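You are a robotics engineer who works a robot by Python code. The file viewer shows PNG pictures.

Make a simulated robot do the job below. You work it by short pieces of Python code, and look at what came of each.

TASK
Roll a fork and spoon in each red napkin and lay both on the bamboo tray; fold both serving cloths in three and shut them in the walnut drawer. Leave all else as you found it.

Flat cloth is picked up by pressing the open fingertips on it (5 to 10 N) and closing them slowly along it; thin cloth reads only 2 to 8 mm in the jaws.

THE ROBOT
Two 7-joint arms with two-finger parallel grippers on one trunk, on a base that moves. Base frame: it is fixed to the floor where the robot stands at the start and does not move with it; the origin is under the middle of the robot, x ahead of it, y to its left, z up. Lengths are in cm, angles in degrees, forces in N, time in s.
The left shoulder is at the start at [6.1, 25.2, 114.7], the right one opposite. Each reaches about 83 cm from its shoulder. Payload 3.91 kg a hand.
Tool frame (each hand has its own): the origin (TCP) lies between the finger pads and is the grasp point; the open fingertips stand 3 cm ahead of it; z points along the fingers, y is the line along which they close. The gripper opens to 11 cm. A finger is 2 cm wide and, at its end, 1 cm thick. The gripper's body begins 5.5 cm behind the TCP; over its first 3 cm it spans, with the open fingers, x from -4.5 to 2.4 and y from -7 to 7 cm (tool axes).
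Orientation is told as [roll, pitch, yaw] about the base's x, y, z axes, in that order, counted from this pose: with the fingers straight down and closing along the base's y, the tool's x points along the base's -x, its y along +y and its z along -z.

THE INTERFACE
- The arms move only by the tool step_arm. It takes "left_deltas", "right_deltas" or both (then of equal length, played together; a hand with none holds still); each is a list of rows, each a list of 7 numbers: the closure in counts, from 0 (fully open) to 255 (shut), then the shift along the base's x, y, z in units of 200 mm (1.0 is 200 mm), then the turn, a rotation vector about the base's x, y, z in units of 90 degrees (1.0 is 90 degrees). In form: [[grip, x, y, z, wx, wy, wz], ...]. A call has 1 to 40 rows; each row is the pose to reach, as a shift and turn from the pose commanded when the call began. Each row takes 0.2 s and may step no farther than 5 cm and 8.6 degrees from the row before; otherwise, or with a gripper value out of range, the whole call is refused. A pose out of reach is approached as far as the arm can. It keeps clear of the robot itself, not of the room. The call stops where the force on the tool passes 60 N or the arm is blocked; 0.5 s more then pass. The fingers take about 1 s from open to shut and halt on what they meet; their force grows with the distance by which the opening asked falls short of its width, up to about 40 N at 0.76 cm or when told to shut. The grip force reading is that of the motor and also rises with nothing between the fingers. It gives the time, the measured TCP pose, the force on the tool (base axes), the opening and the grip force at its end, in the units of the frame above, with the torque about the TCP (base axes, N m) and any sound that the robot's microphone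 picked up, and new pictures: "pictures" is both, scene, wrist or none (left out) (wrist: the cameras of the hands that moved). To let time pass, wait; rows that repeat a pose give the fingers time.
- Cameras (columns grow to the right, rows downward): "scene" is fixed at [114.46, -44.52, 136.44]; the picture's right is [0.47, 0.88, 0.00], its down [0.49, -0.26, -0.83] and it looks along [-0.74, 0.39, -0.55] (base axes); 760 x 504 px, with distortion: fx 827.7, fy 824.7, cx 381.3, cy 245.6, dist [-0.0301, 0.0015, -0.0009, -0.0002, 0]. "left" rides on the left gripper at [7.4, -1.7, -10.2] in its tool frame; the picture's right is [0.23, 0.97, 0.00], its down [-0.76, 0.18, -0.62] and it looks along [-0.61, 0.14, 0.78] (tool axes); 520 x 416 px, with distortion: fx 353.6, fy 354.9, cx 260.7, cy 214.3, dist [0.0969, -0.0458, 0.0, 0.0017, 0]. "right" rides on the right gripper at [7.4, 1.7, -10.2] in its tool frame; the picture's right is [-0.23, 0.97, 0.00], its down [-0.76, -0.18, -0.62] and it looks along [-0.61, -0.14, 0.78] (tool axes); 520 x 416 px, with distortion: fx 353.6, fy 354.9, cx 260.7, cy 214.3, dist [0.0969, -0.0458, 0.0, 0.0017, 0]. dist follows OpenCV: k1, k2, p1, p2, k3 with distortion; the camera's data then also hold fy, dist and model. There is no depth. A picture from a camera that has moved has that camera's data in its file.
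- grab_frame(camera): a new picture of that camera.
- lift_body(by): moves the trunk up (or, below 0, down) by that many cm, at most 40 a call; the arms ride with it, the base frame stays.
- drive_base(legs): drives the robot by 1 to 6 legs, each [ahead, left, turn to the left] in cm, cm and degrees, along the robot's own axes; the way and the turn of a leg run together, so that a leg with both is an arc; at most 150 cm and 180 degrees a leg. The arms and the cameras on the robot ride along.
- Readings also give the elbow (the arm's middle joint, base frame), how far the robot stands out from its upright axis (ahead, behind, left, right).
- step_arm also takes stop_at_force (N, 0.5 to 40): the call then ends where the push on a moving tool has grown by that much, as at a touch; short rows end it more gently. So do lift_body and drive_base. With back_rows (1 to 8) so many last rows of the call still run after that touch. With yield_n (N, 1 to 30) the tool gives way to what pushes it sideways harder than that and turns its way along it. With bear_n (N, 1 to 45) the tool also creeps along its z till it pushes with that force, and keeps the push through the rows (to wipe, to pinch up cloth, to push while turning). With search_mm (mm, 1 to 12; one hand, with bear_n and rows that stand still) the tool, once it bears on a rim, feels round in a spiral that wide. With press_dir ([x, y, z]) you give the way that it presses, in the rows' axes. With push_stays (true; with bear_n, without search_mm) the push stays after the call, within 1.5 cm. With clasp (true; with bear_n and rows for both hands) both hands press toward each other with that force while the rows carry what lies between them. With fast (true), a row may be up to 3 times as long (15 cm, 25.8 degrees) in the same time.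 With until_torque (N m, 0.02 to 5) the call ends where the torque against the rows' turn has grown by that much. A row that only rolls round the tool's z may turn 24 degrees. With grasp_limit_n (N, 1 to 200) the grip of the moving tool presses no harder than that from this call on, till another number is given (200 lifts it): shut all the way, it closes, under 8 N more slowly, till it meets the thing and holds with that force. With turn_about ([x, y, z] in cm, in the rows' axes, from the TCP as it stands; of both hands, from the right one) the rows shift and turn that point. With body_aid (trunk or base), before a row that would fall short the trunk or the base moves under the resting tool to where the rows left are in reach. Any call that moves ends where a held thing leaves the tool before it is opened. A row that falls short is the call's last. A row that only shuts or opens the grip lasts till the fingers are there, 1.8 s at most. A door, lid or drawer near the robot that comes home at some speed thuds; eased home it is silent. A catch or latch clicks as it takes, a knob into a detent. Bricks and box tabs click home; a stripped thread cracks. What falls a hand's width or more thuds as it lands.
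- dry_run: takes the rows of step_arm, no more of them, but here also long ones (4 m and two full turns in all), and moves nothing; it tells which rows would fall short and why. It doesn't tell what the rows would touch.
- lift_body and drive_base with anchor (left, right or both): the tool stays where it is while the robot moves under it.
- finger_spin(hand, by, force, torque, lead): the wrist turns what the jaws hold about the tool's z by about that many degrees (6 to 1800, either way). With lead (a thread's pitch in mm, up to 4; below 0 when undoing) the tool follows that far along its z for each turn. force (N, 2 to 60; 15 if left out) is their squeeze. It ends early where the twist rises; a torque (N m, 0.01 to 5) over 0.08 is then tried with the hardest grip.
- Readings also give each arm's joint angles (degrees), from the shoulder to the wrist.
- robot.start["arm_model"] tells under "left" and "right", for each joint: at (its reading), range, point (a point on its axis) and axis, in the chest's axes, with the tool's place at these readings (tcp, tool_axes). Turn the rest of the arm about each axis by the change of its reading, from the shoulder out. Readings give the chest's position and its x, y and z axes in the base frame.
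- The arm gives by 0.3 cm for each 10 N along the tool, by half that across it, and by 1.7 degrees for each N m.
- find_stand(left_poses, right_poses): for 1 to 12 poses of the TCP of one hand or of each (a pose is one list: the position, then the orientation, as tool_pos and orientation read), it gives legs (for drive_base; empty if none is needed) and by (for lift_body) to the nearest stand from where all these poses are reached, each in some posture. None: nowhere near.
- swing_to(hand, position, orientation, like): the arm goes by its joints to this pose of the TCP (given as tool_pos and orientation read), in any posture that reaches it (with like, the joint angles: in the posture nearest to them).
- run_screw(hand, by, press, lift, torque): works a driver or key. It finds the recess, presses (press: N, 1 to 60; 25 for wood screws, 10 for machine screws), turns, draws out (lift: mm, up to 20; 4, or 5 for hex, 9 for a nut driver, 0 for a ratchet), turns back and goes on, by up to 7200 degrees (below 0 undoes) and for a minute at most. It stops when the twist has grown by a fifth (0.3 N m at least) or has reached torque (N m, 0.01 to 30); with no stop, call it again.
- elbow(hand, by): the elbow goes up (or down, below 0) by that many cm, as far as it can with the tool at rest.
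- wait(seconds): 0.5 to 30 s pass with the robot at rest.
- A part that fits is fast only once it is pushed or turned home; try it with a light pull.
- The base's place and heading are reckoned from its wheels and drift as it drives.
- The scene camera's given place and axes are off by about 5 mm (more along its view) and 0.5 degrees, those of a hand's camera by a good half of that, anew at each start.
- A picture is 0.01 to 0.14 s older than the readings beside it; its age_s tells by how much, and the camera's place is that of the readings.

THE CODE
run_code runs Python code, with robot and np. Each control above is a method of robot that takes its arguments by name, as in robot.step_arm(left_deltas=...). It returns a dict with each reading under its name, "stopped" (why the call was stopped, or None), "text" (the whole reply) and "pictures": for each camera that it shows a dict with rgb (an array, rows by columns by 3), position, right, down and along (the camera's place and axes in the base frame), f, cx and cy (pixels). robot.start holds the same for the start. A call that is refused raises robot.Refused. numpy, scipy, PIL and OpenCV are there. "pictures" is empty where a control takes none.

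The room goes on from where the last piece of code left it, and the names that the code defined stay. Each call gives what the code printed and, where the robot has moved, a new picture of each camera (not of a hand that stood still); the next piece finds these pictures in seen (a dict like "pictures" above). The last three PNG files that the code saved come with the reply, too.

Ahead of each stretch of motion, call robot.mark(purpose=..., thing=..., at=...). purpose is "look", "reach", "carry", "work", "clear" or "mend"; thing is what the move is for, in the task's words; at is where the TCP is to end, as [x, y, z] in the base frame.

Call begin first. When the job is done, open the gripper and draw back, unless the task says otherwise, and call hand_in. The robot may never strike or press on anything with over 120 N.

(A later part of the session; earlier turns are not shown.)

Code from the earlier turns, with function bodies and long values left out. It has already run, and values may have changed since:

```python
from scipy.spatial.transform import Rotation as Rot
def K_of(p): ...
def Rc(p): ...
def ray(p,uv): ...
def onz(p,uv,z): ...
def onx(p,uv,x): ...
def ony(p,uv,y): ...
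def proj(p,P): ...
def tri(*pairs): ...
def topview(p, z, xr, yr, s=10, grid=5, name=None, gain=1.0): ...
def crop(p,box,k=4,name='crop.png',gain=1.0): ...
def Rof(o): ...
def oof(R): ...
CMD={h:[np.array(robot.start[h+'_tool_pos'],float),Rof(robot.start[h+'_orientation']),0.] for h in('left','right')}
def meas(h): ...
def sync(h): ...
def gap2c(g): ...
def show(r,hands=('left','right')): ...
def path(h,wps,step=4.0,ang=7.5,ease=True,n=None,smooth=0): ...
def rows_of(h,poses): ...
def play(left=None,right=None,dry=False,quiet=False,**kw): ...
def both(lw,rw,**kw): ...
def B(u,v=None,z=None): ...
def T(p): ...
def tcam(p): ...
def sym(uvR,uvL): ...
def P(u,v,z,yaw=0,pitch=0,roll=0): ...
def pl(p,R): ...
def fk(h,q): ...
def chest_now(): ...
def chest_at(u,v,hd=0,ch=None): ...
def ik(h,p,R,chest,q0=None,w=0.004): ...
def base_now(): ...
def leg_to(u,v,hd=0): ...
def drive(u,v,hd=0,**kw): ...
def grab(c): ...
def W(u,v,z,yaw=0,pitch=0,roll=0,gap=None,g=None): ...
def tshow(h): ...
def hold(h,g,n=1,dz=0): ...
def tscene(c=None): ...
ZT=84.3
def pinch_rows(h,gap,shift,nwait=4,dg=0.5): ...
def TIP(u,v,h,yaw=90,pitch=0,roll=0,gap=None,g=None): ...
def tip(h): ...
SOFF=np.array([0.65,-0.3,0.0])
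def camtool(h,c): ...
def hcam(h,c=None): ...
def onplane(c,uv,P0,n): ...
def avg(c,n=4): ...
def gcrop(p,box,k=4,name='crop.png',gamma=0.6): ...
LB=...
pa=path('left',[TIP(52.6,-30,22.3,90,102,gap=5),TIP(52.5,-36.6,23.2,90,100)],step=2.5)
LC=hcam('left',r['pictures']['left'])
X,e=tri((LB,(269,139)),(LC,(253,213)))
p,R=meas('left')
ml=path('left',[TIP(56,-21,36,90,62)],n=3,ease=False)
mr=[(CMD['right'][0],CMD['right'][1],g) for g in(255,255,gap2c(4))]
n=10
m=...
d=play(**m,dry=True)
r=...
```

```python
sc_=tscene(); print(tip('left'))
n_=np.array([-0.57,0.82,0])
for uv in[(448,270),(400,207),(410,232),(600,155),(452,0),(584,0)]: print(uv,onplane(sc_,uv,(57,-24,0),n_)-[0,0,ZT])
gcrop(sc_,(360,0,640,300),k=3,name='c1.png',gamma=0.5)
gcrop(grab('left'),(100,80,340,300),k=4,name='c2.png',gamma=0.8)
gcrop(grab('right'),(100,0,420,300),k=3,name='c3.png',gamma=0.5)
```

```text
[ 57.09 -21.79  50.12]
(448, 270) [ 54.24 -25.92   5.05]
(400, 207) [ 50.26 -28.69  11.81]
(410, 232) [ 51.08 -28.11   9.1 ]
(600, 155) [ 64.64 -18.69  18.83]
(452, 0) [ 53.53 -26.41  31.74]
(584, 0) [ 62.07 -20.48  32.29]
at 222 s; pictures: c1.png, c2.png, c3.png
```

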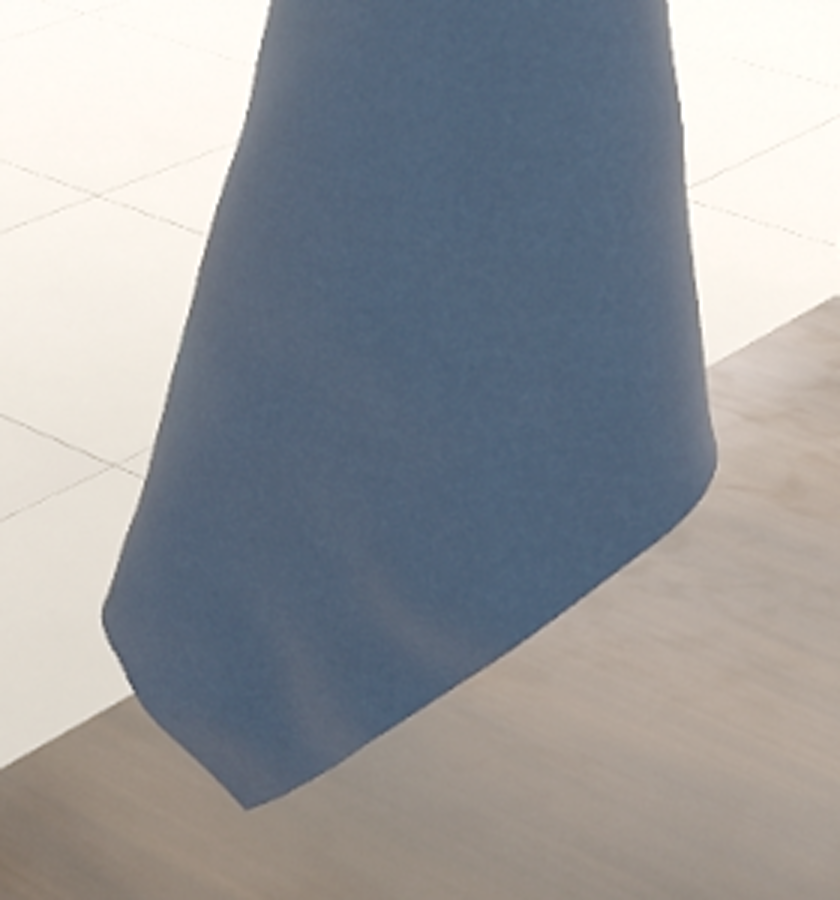

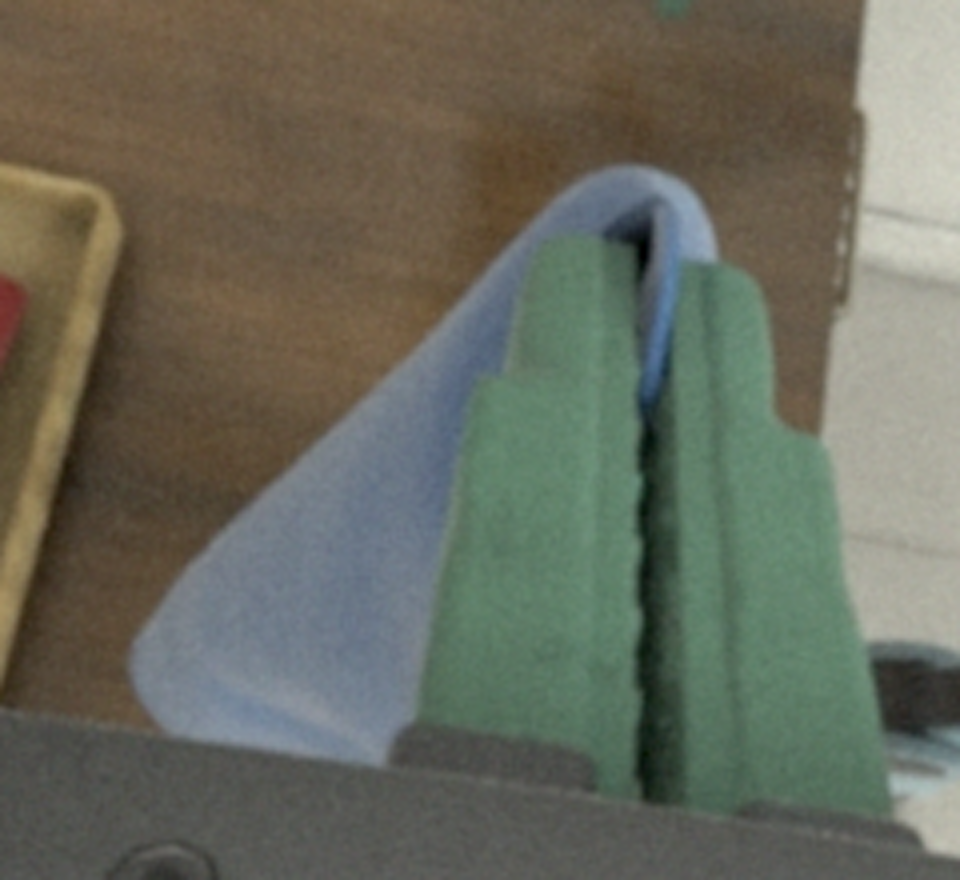

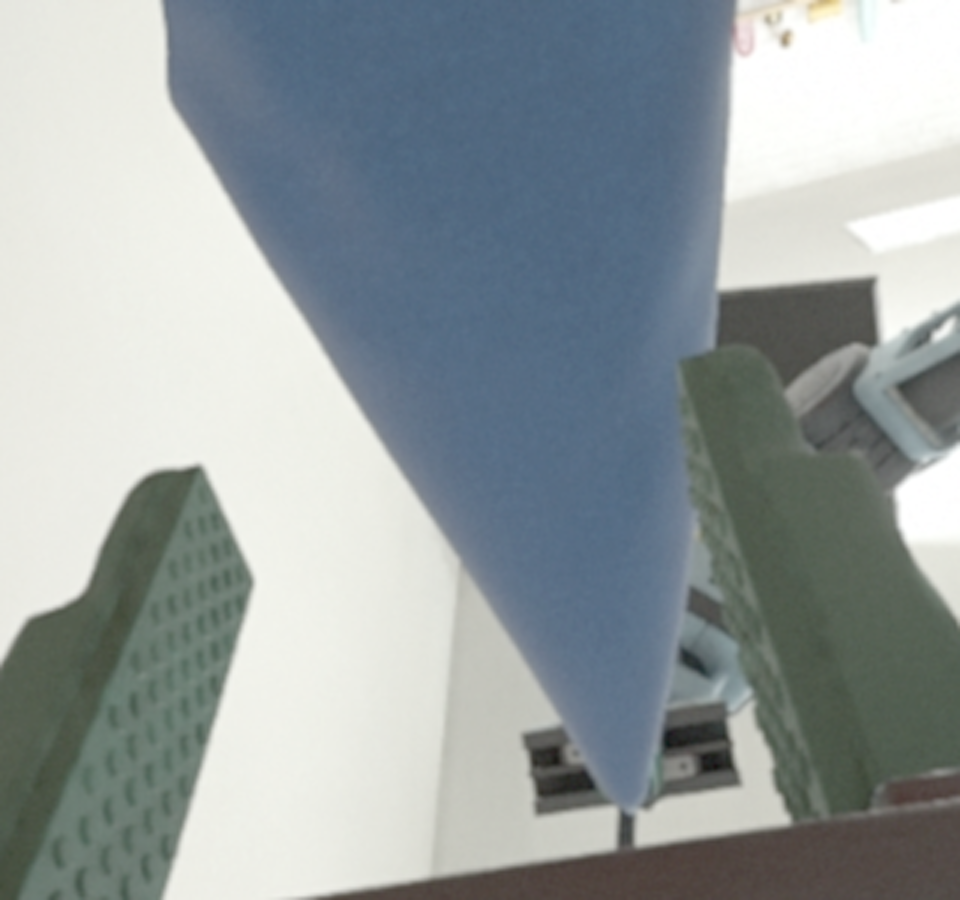

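```python
for tgt in[TIP(64,-16,48,215,55),TIP(64,-16,48,215,65),TIP(64,-12,48,225,65),TIP(62,-18,48,205,60)]:
    pa=path('left',[TIP(61,-20,49,150,58),tgt],smooth=0.8)
    d=play(left=pa,dry=True)
```

```text
19 rows: left hand would fall short: row 12, 13, 14, 15, 16, 17, 18, 19 (row 12: the arm would meet the robot's body; short by 0.5 cm and 9.0 degrees; another posture of the arm reaches the last pose; with body_aid the robot looks for a place from which the rows are in reach)
19 rows: left hand would fall short: row 12, 13, 14, 15, 16, 17, 18, 19 (row 12: the arm would meet the robot's body; short by 0.4 cm and 8.0 degrees; another posture of the arm reaches the last pose; with body_aid the robot looks for a place from which the rows are in reach)
21 rows: left hand would fall short: row 12, 13, 14, 15, 16, 17, 18, 19, 20, 21 (row 12: the arm would meet the robot's body; short by 0.2 cm and 3.0 degrees; another posture of the arm reaches the last pose; with body_aid the robot looks for a place from which the rows are in reach)
18 rows: left hand would fall short: row 12, 13, 14, 15, 16, 17, 18 (row 12: the arm would meet the robot's body; short by 0.2 cm and 9.0 degrees; no clear posture reaches the last pose from here; it does with the base 0.0 cm ahead and 10.0 to the left; it does with the tool turned by [3.0, -11.0, -9.0] degrees about the base axes; with body_aid the robot looks for a place from which the rows are in reach)
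at 222 s; pictures: scene
```

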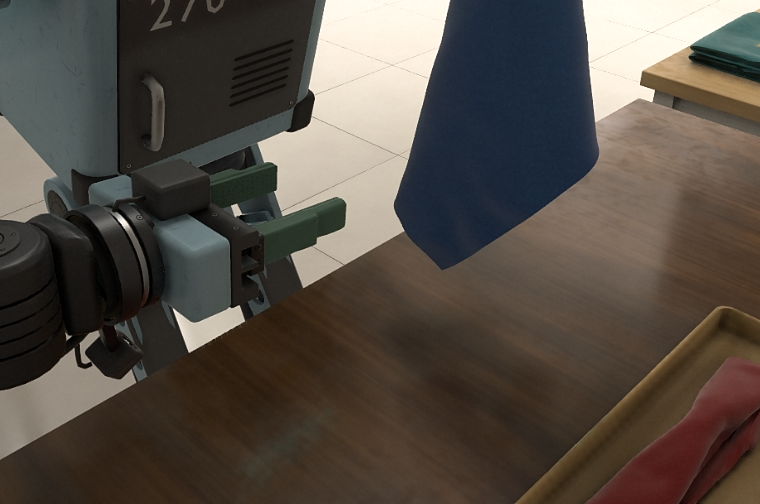

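```python
for mid,tgt in[(TIP(62,-12,49,150,55),TIP(64,-5,48,205,50)),(TIP(63,-12,49,150,50),TIP(66,-6,48,200,45)),(TIP(63,-14,49,140,55),TIP(66,-10,48,190,55)),(TIP(62,-10,49,150,50),TIP(64,0,48,220,45))]:
    pa=path('left',[mid,tgt],smooth=0.8)
    d=play(left=pa,dry=True)
```

```text
18 rows: every row is in reach
17 rows: every row is in reach
16 rows: every row is in reach
20 rows: every row is in reach
at 222 s; pictures: scene
```

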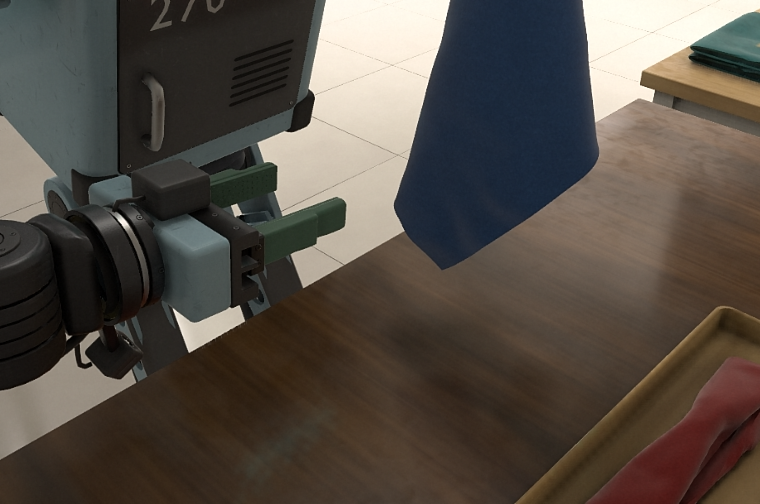

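```python
robot.mark(purpose="reach",thing="blue serving cloth",at=[float(x) for x in TIP(58,-12,20,65,-80)[0]])
pa=path('left',[TIP(62,-12,49,150,55),TIP(63,-6,49,208,50)],smooth=0.8,ang=6.5)
m=dict(left=pa,right=path('right',[TIP(55,-31,18,70,-80)],n=len(pa)))
d=play(**m,dry=True)
if 'every row' in d['text']:
    r=play(**m,pictures='both'); print(tip('left'),tip('right')); tshow('left'); tshow('right')
    SA=tscene(); RA=hcam('right')
    gcrop(SA,(460,0,760,260),k=3,name='c1.png',gamma=0.5)
    gcrop(RA,(0,0,520,320),k=2,name='c3.png',gamma=0.5)
```

```text
21 rows: every row is in reach
t 226.9 stopped: None
  left [60.23, 12.27, 135.3] [-0.1, 50.7, -134.0] F [-0.2, -0.5, -0.7] gap 0.19 gf 40.0 J [154.3, 34.5, -97.2, 109.4, -98.5, 103.8, 93.4]
  right [61.85, -15.55, 102.77] [-1.8, -79.0, 89.2] F [0.6, -0.5, -1.5] gap 6.05 gf 0.0 J [96.6, 58.0, -107.7, 128.7, 111.2, 8.0, -42.6]
  > left joints allow a turn about the tool's z of: [260.0, -80.0]
  > right joints allow a turn about the tool's z of: [270.0, -150.0]
[63.12 -5.85 49.1 ] [ 55.06 -31.15  17.9 ]
left uvz [ 61.07  -6.94 135.3 ] rpy [  -0.1   50.7 -152. ] F [-0.34 -0.41 -0.7 ] gap 0.19 elbow [ 37.93  14.8  142.1 ]
right uvz [ 54.02 -33.9  102.77] rpy [ -1.8 -79.   71.2] F [ 0.42 -0.66 -1.5 ] gap 6.05 elbow [ 37.22 -78.65 116.41]
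at 229 s; pictures: scene, right, left, c1.png, c3.png
```

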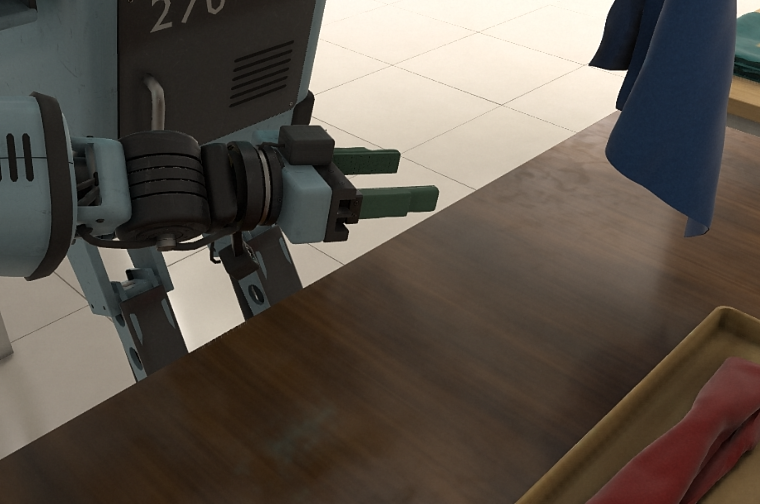

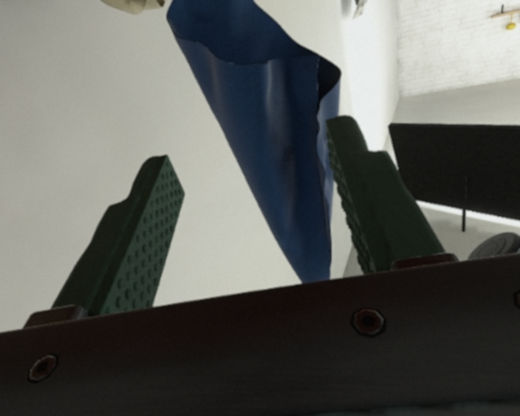

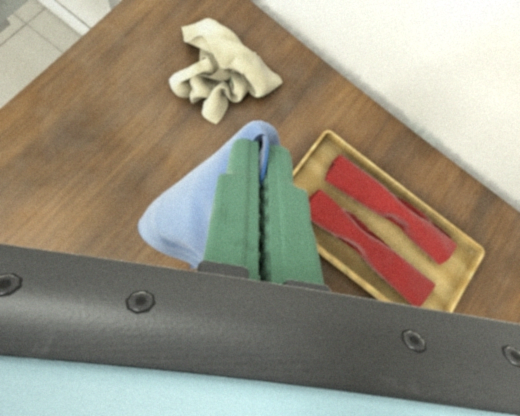

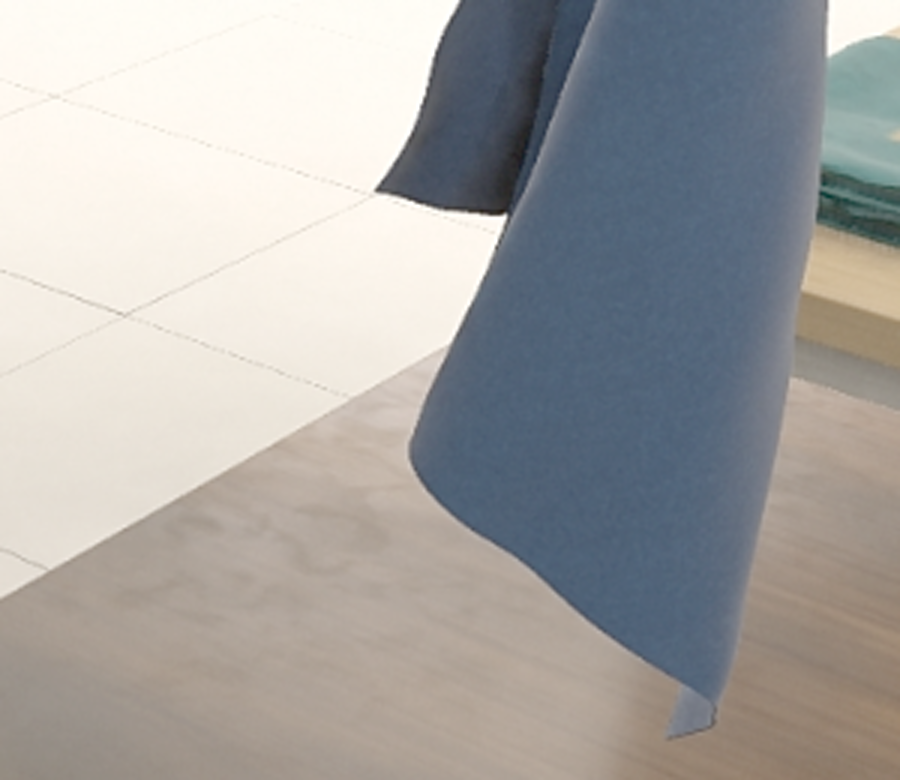

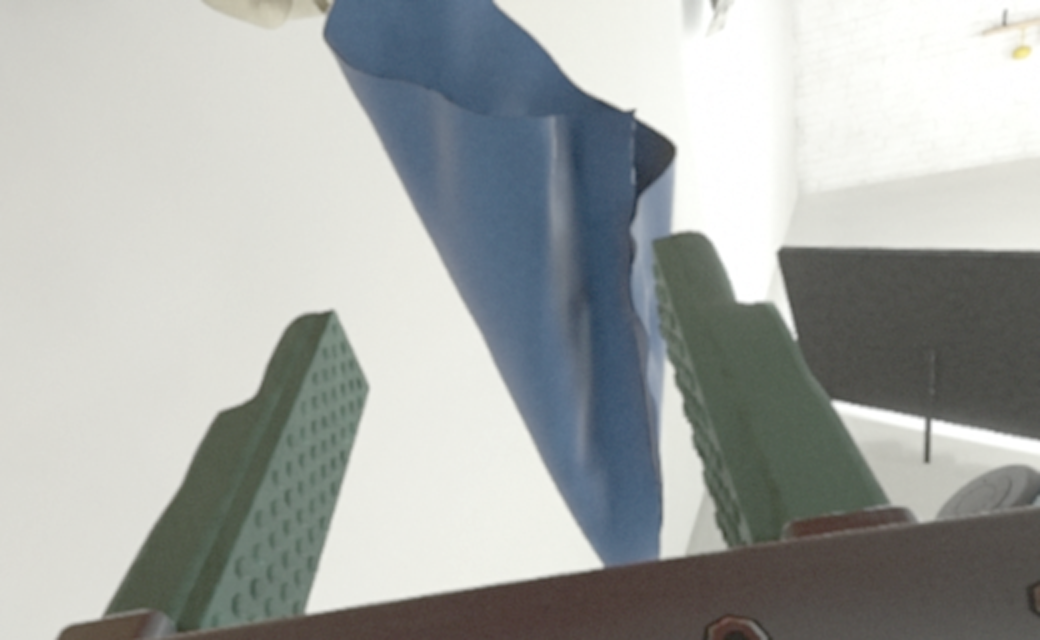

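```python
SA=tscene(); RA=hcam('right')
X,e=tri((SA,(585.3,63.5)),(RA,(317.5,55))); print(X-[0,0,ZT],e)
X,e=tri((SA,(597,150)),(RA,(162,18))); print('fold',X-[0,0,ZT],e)
for v in(-14,-12,-10,-8,-6,-4,-2):
    X=ony(RA,(317.5,55),v); print(X-[0,0,ZT],proj(SA,X))
gcrop(SA,(520,0,760,260),k=4,name='c1.png',gamma=0.45)
gcrop(RA,(140,0,380,200),k=5,name='c3.png',gamma=0.45)
```

```text
[56.76 -7.05 18.83] [2.99, 2.99]
fold [ 64.54 -17.93  14.43] [4.08, 4.08]
[ 56.42 -14.    15.68] [[548.37 140.84]]
[ 56.98 -12.    15.86] [[564.88 134.52]]
[ 57.55 -10.    16.05] [[581.07 128.32]]
[58.11 -8.   16.23] [[596.94 122.24]]
[58.67 -6.   16.41] [[612.51 116.28]]
[59.24 -4.   16.59] [[627.78 110.44]]
[59.8  -2.   16.78] [[642.77 104.7 ]]
at 230 s; pictures: c1.png, c3.png
```

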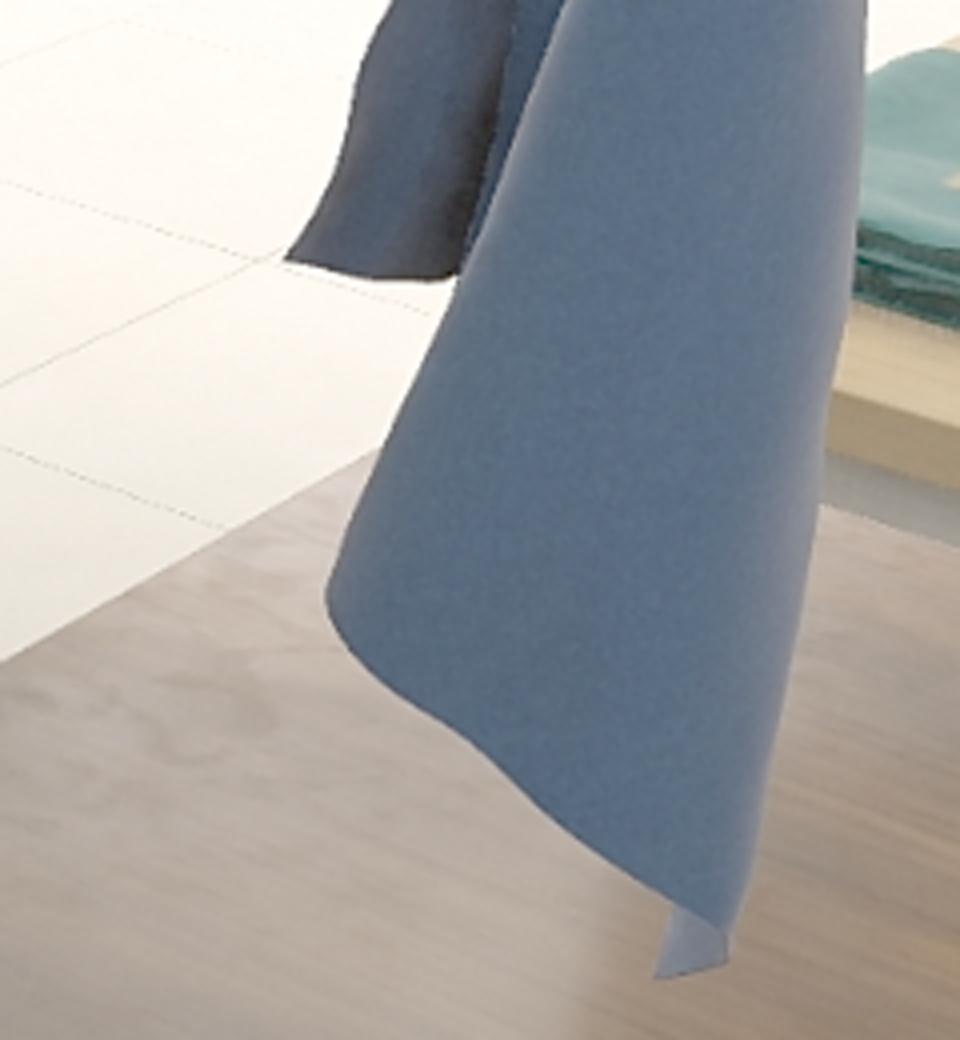

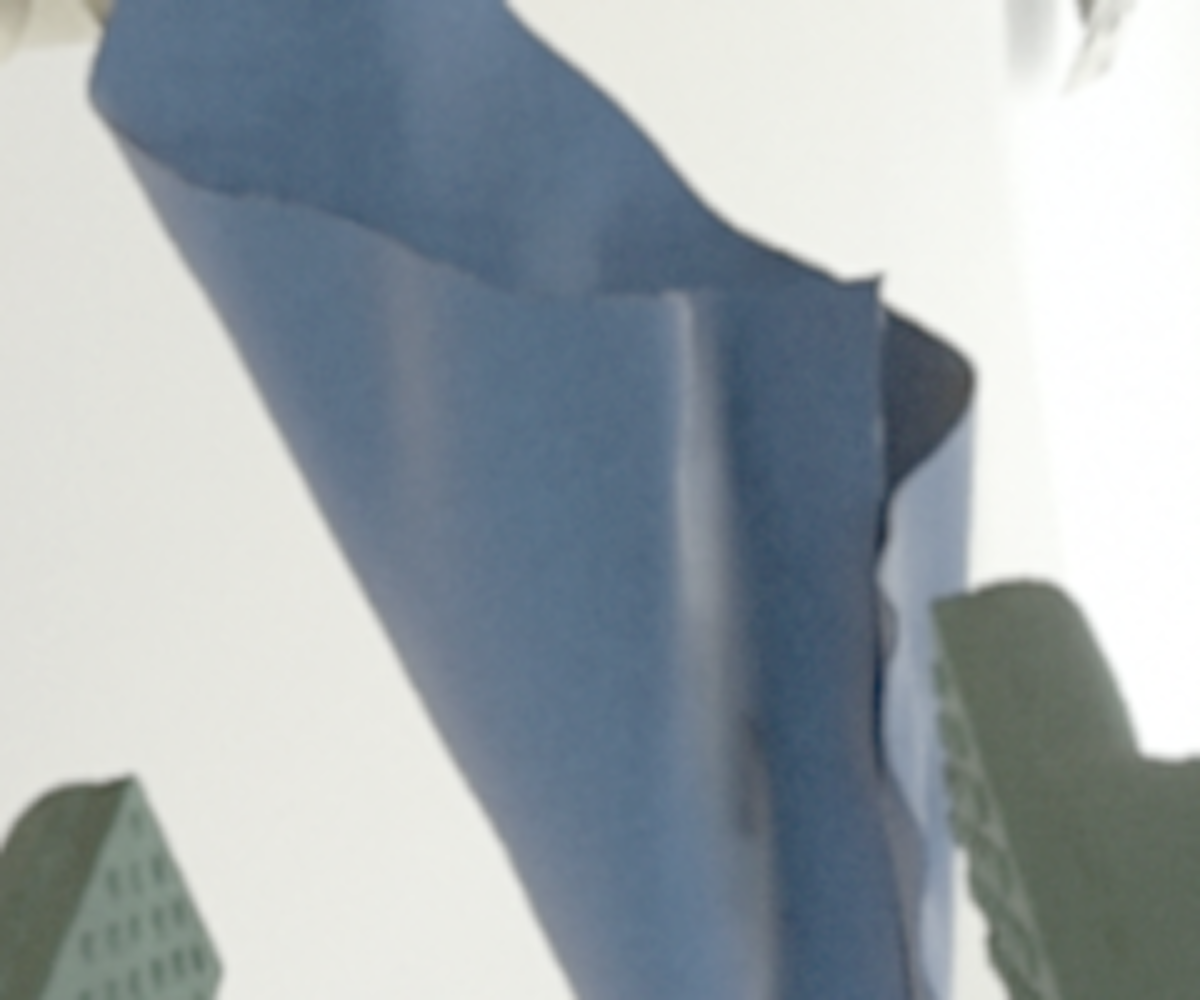

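```python
for v in(-16,-14,-12,-10,-8,-6,-4,-2,0,2):
    X=ony(SA,(591,65),v); print(X-[0,0,ZT],proj(RA,X), np.linalg.norm(X-[0,0,ZT]-tip('left')).round(1))
print('front fold',tri((SA,(602,150)),(RA,(158,16))))
print('bottom',[ (ony(SA,(684,244),v)-[0,0,ZT]) for v in(-8,-4,0)])
```

```text
[ 60.99 -16.    25.35] [[278.68 181.43]] 25.9
[ 59.87 -14.    24.48] [[295.02 163.64]] 26.1
[ 58.75 -12.    23.62] [[310.81 146.45]] 26.6
[ 57.63 -10.    22.75] [[326.1  129.78]] 27.2
[56.51 -8.   21.89] [[340.94 113.61]] 28.1
[55.39 -6.   21.03] [[355.37  97.88]] 29.1
[54.27 -4.   20.16] [[369.41  82.59]] 30.3
[53.15 -2.   19.3 ] [[383.06  67.71]] 31.7
[52.02  0.   18.43] [[396.36  53.23]] 33.1
[50.9   2.   17.57] [[409.28  39.14]] 34.7
front fold (array([ 64.91, -17.75,  98.65]), [4.2, 4.2])
bottom [array([69.71, -8.  ,  6.75]), array([68.23, -4.  ,  4.16]), array([66.74,  0.  ,  1.56])]
at 230 s; pictures: none, as the robot has not moved
```

```python
pa=path('right',[TIP(56.6,-15.7,24.3,70,-85,gap=3.6)],step=3.0)
d=play(right=pa,dry=True)
if 'every row' in d['text']:
    r=play(right=pa,pictures='both'); tshow('right'); print(tip('right'))
    SB=tscene(); RB=hcam('right')
    gcrop(SB,(500,0,740,200),k=4,name='c1.png',gamma=0.45)
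    gcrop(RB,(140,0,400,260),k=4,name='c3.png',gamma=0.45)
    print(proj(RB,[58.2,-11.2,23.2+ZT]))
```

```text
8 rows: every row is in reach
t 231.7 stopped: None
  right [58.67, -0.48, 108.74] [-3.9, -83.9, 91.3] F [0.5, -0.5, -1.3] gap 3.54 gf 0.0 J [113.9, 26.7, -116.6, 121.7, 141.7, 30.2, -53.5]
  > right joints allow a turn about the tool's z of: [260.0, -150.0]
right uvz [ 55.65 -18.59 108.74] rpy [ -3.9 -83.9  73.3] F [ 0.32 -0.63 -1.3 ] gap 3.54 elbow [ 48.66 -64.48 123.2 ]
[ 56.7  -15.79  24.12]
[[254.82 111.03]]
at 232 s; pictures: scene, right, c1.png, c3.png
```

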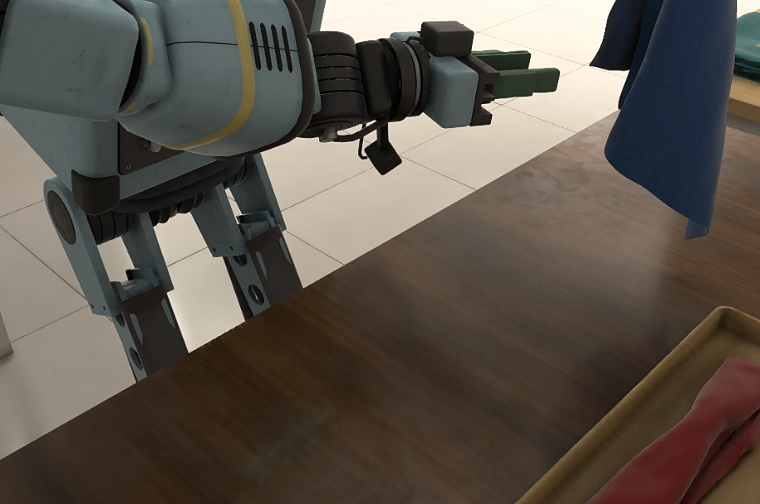

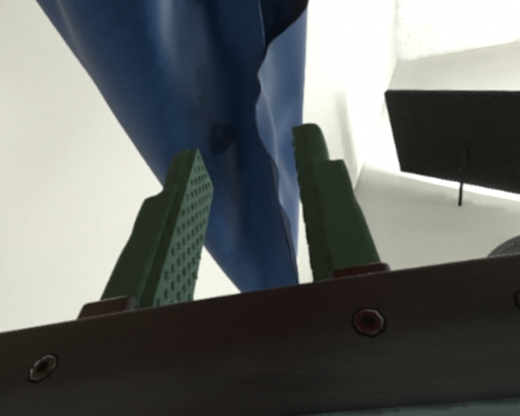

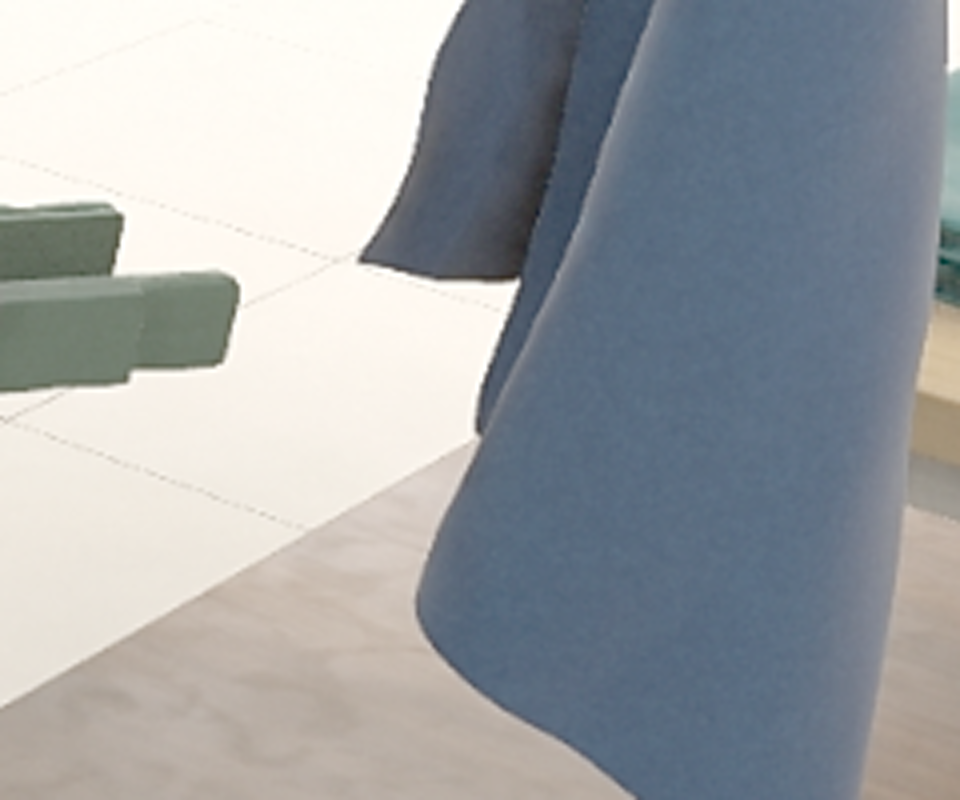

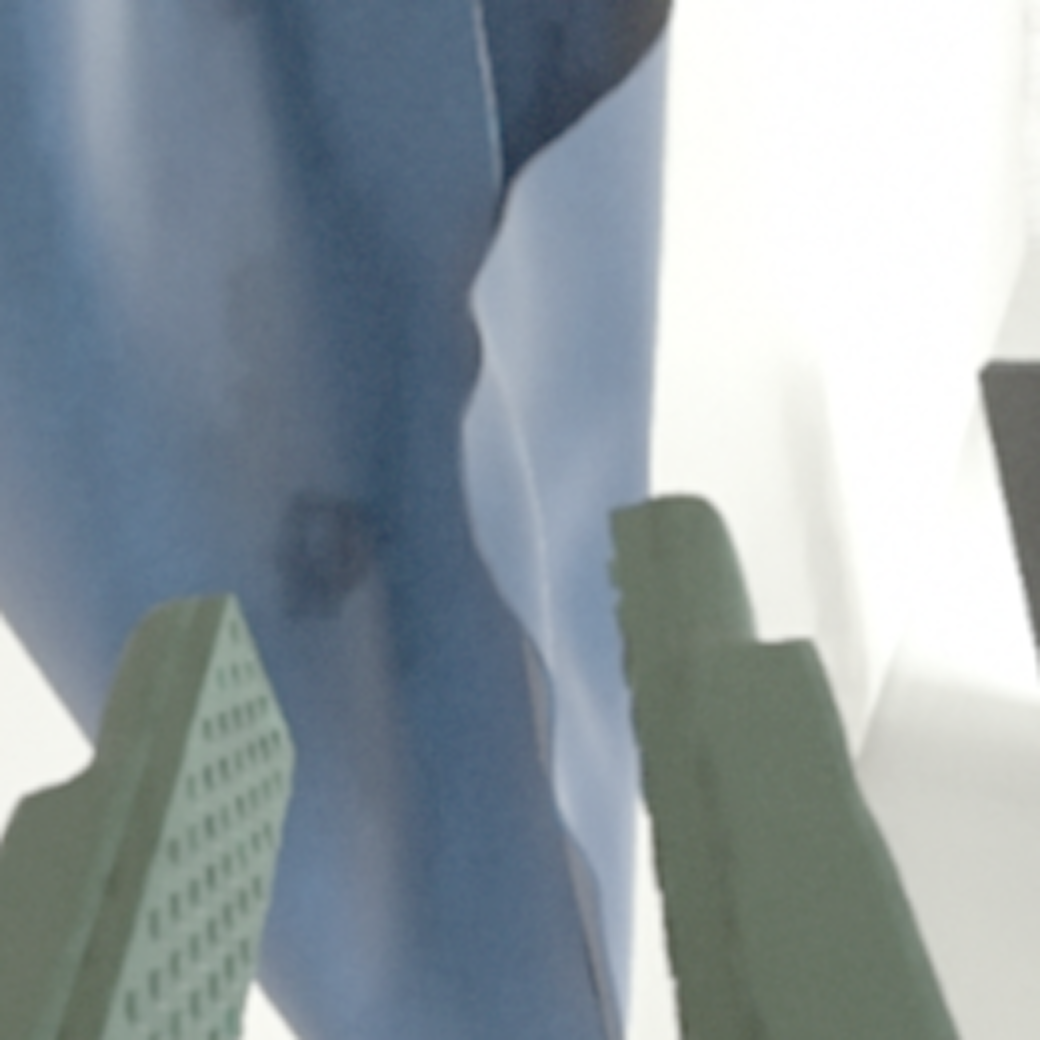

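```python
p,R=meas('right')
for q in[(1,-2.77,3),(-1,-2.77,3),(1,1.77,3),(-1,1.77,3)]: print(q,proj(SB,T(p+R@np.array(q))))
X,e=tri((SB,(589.5,65)),(RB,(256,108))); print(X-[0,0,ZT],e,'tool',R.T@(B(X)-p))
```

```text
(1, -2.77, 3) [[565.66  85.92]]
(-1, -2.77, 3) [[570.28  64.36]]
(1, 1.77, 3) [[536.78  68.99]]
(-1, 1.77, 3) [[540.81  48.19]]
[ 58.11 -11.09  23.13] [0.06, 0.06] tool [0.46 0.34 7.98]
at 232 s; pictures: none, as the robot has not moved
```

```python
SOFF=SOFF+np.array([0.55,0.55,0.25]); SB=tscene()
X,e=tri((SB,(589.5,65)),(RB,(256,108))); q=R.T@(B(X)-p); print(X-[0,0,ZT],e,'tool',q)
goal=CMD['right'][0]+R@(q-np.array([0.9,0,0.6]))
r=play(right=path('right',[(goal,None,gap2c(3.2))],step=2.5),pictures='both'); print(tip('right'))
gcrop(r['pictures']['scene'],(500,0,740,200),k=4,name='c1.png',gamma=0.45)
gcrop(r['pictures']['right'],(140,40,400,300),k=4,name='c3.png',gamma=0.45)
```

```text
[ 58.52 -10.32  23.33] [0.01, 0.01] tool [0.17 0.23 8.82]
t 234.0 stopped: None
  right [58.81, 7.8, 108.63] [-3.1, -84.0, 90.5] F [0.6, -0.6, -1.4] gap 3.23 gf 0.1 J [112.7, 13.0, -114.0, 107.7, 145.6, 29.4, -51.9]
  > right joints allow a turn about the tool's z of: [250.0, -120.0]
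[59.39 -7.96 24.02]
at 234 s; pictures: scene, right, c1.png, c3.png
```

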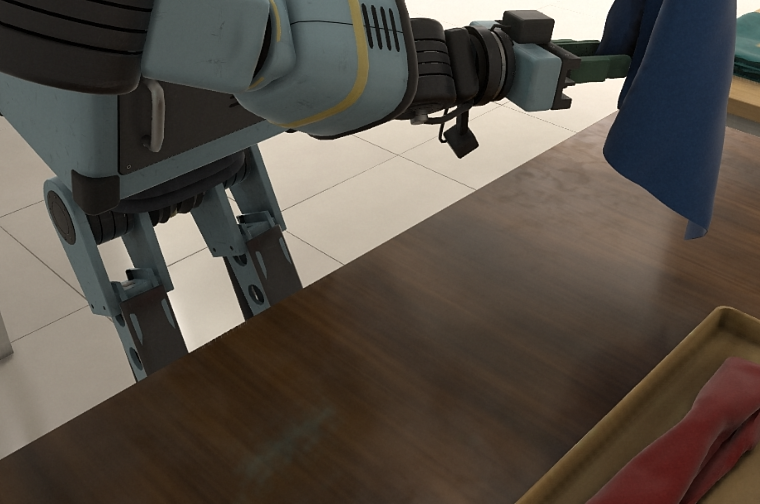

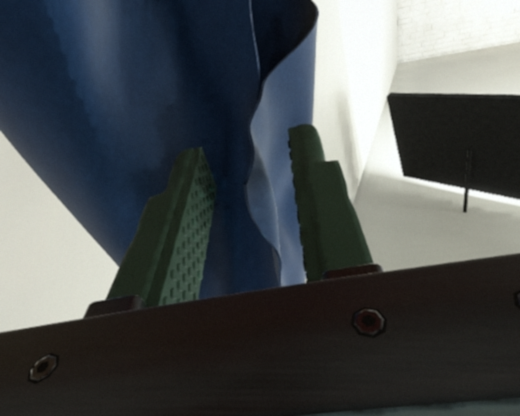

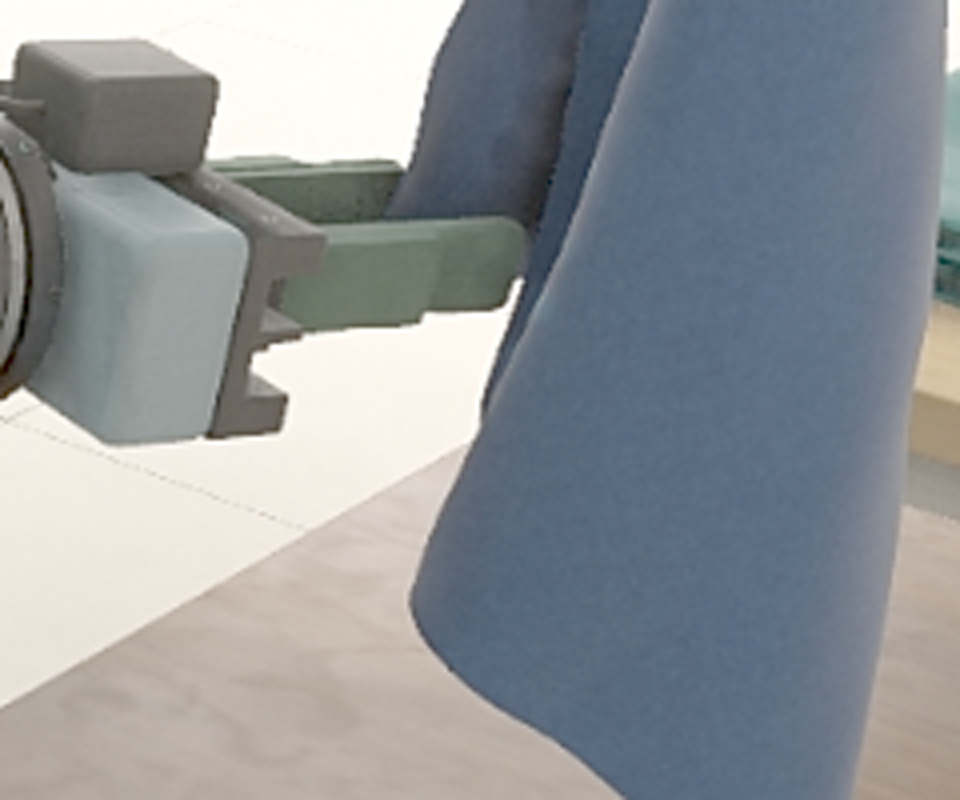

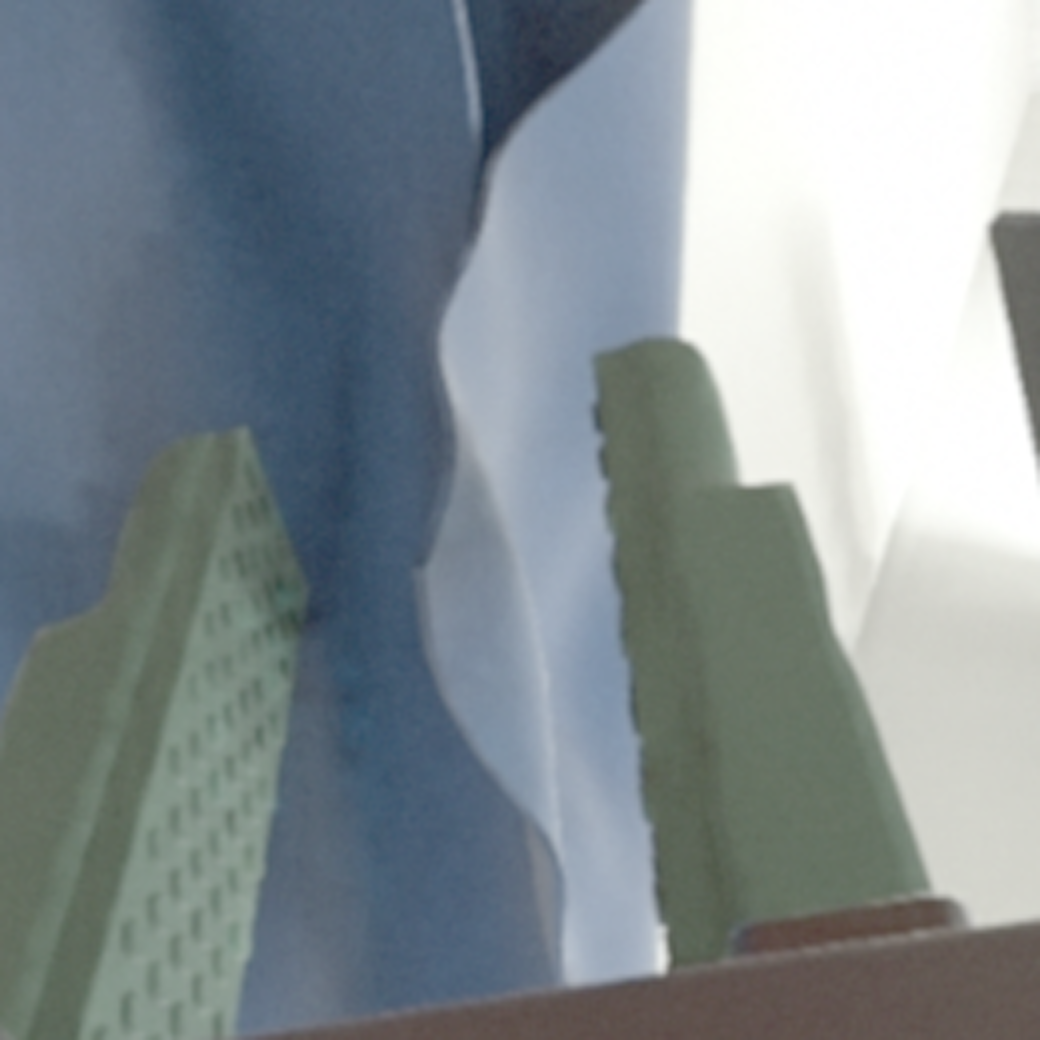

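```python
r=play(right=hold('right',255,2)); 
def path2(lw,rw,step=3.5,ang=7.0,smooth=0.6,ease=True):
    """both hands through matching waypoints, in step"""
    seq={}
    for h,w in(('left',lw),('right',rw)):
        P_=[CMD[h][0]];R_=[CMD[h][1]];G=[CMD[h][2]]
        for p,R,g in w: P_.append(p);R_.append(R);G.append(G[-1] if g is None else g)
        seq[h]=(P_,R_,G)
    c=[max(max(np.linalg.norm(P_[i+1]-P_[i])/step,np.degrees(Rot.from_matrix(R_[i+1]@R_[i].T).magnitude())/ang,1e-3) for P_,R_,G in seq.values()) for i in range(len(lw))]
    Tt=np.concatenate([[0],np.cumsum(c)]); n=int(np.ceil(Tt[-1]))+(2 if ease else 0); w=np.ones(n)
    if ease and n>=4: w[0]=.5;w[-1]=.35;w[-2]=.7
    ts=np.cumsum(w)/w.sum()*Tt[-1]; out={}
    for h,(P_,R_,G) in seq.items():
        def at(t):
            t=np.clip(t,0,Tt[-1]); i=min(np.searchsorted(Tt,t,side='right')-1,len(c)-1); a=(t-Tt[i])/c[i]
            R=Rot.from_rotvec(a*Rot.from_matrix(R_[i+1]@R_[i].T).as_rotvec()).as_matrix()@R_[i]
            tp=(1-a)*(P_[i]+3*R_[i][:,2])+a*(P_[i+1]+3*R_[i+1][:,2])
            return tp,R,G[i]+a*(G[i+1]-G[i])
        o=[]
        for t in ts:
            tp,R,g=at(t); s=min(smooth,t,Tt[-1]-t)
            if smooth: tp=np.mean([at(t+s*k)[0] for k in np.linspace(-1,1,9)],0)
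            o.append((tp-3*R[:,2],R,g))
        out[h]=o
    return out
def dists(m): return np.array([np.linalg.norm(a[0]+3*a[1][:,2]-b[0]-3*b[1][:,2]) for a,b in zip(m['left'],m['right'])]).round(1)
print(np.linalg.norm(tip('left')-tip('right')))
m=path2([TIP(63,-11,50,165,46),TIP(63,-21,48,120,36),TIP(65,-33,41,90,22)],[TIP(60,-21,28,75,-75),TIP(62,-41,34.5,85,-50),TIP(65,-57.2,41,90,-22)])
print(dists(m)); d=play(**m,dry=True)
```

```text
t 235.4 stopped: None
  right [58.81, 7.76, 108.61] [-3.1, -84.0, 90.6] F [0.5, -0.5, -1.3] gap 0.19 gf 40.1 J [112.7, 13.0, -114.0, 107.7, 145.7, 29.5, -51.9]
  > right joints allow a turn about the tool's z of: [250.0, -120.0]
25.48553709310984
[25.  24.7 24.5 24.4 24.3 24.3 24.2 23.9 23.5 23.4 23.3 23.5 23.8 23.9
 23.5 23.1 23.2 23.5 23.9 24.2]
20 rows: every row is in reach
at 236 s; pictures: scene, right
```

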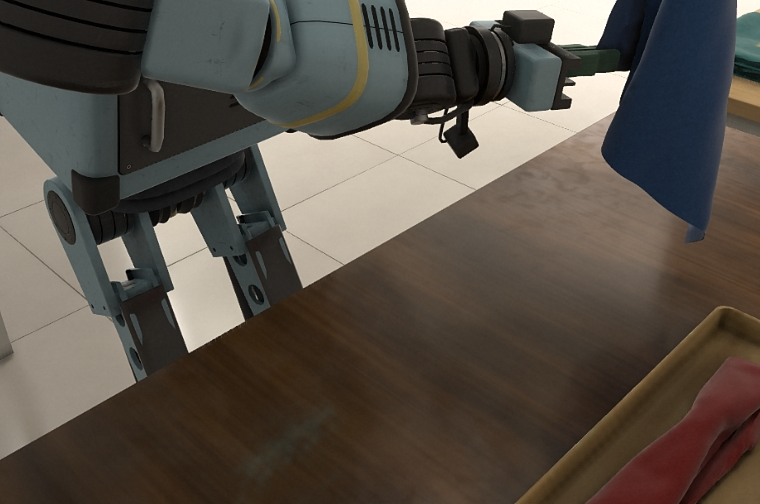

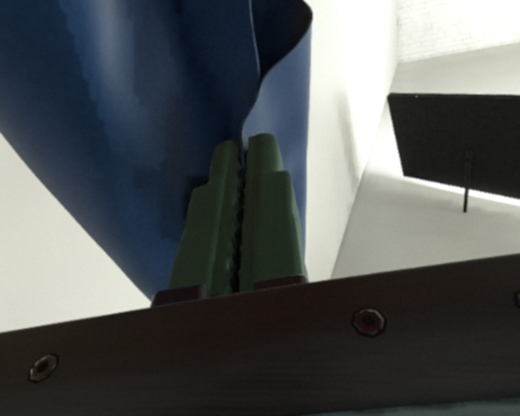

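```python
robot.mark(purpose="work",thing="blue serving cloth",at=[float(x) for x in TIP(65,-57.2,41,90,-22)[0]])
r=play(**m,pictures='both'); tshow('left'); tshow('right'); print(tip('left'),tip('right'))
```

```text
t 240.6 stopped: None
  left [71.69, -10.03, 128.15] [0.2, 22.5, 108.2] F [0.1, -1.0, -0.1] gap 0.19 gf 40.1 J [129.9, 6.0, -81.1, 61.6, -63.6, 90.2, -27.8]
  right [80.0, -35.5, 128.03] [-0.9, -20.9, 108.4] F [-0.4, 0.8, -0.4] gap 0.19 gf 40.4 J [148.5, 47.5, -113.4, 73.9, 132.4, -95.4, -62.8]
  > left joints allow a turn about the tool's z of: [140.0, -230.0]
  > right joints allow a turn about the tool's z of: [240.0, -110.0]
left uvz [ 65.08 -31.69 128.15] rpy [ 0.2 22.5 90.2] F [-0.21 -0.98 -0.1 ] gap 0.19 elbow [ 48.34  -0.98 134.5 ]
right uvz [ 65.11 -58.48 128.03] rpy [ -0.9 -20.9  90.4] F [-0.13  0.88 -0.4 ] gap 0.19 elbow [ 36.94 -74.65 136.5 ]
[ 65.08 -32.84  41.08] [ 65.15 -57.41  40.93]
at 241 s; pictures: scene, right, left
```

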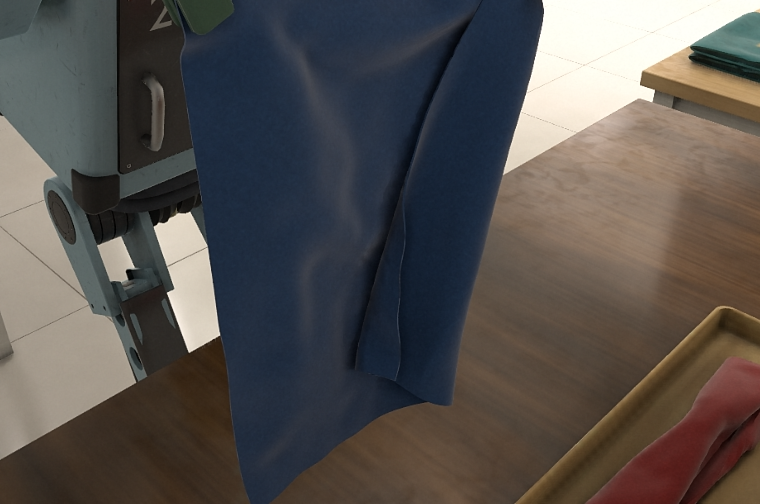

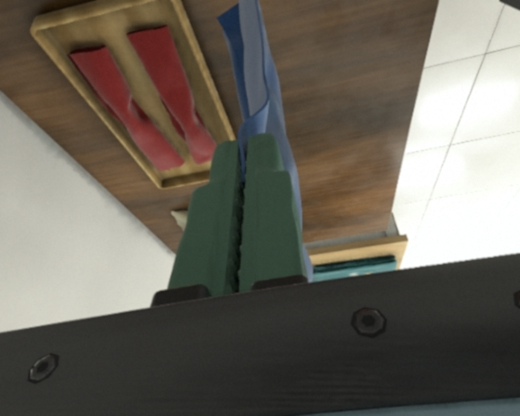

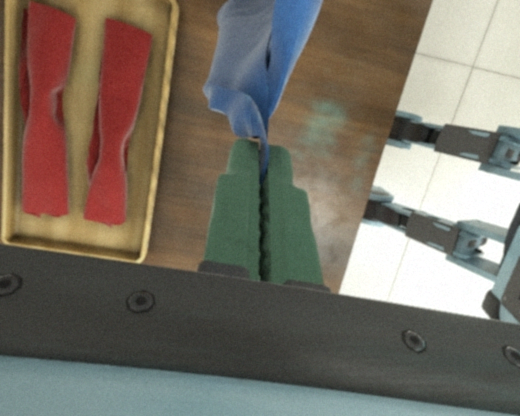

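```python
s=tscene()
for uv in[(183,45),(226,360),(250,503),(425,403),(452,404),(397,380),(357,372),(543,10),(405,205)]: print(uv,onx(s,uv,65.5)-[0,0,ZT])
gcrop(s,(300,0,580,430),k=2,name='c1.png',gamma=0.45)
gcrop(grab('left'),(180,0,340,200),k=5,name='c2.png',gamma=0.8)
gcrop(grab('right'),(180,0,340,300),k=3,name='c3.png',gamma=0.6)
```

```text
(183, 45) [ 65.5  -58.33  39.59]
(226, 360) [ 65.5  -58.35  21.15]
(250, 503) [ 65.5  -58.07   8.55]
(425, 403) [ 65.5  -40.79   5.43]
(452, 404) [ 65.5  -37.27   2.82]
(397, 380) [ 65.5  -44.12  10.13]
(357, 372) [ 65.5  -48.18  13.59]
(543, 10) [ 65.5  -30.04  34.68]
(405, 205) [ 65.5  -43.6   25.04]
at 242 s; pictures: c1.png, c2.png, c3.png
```

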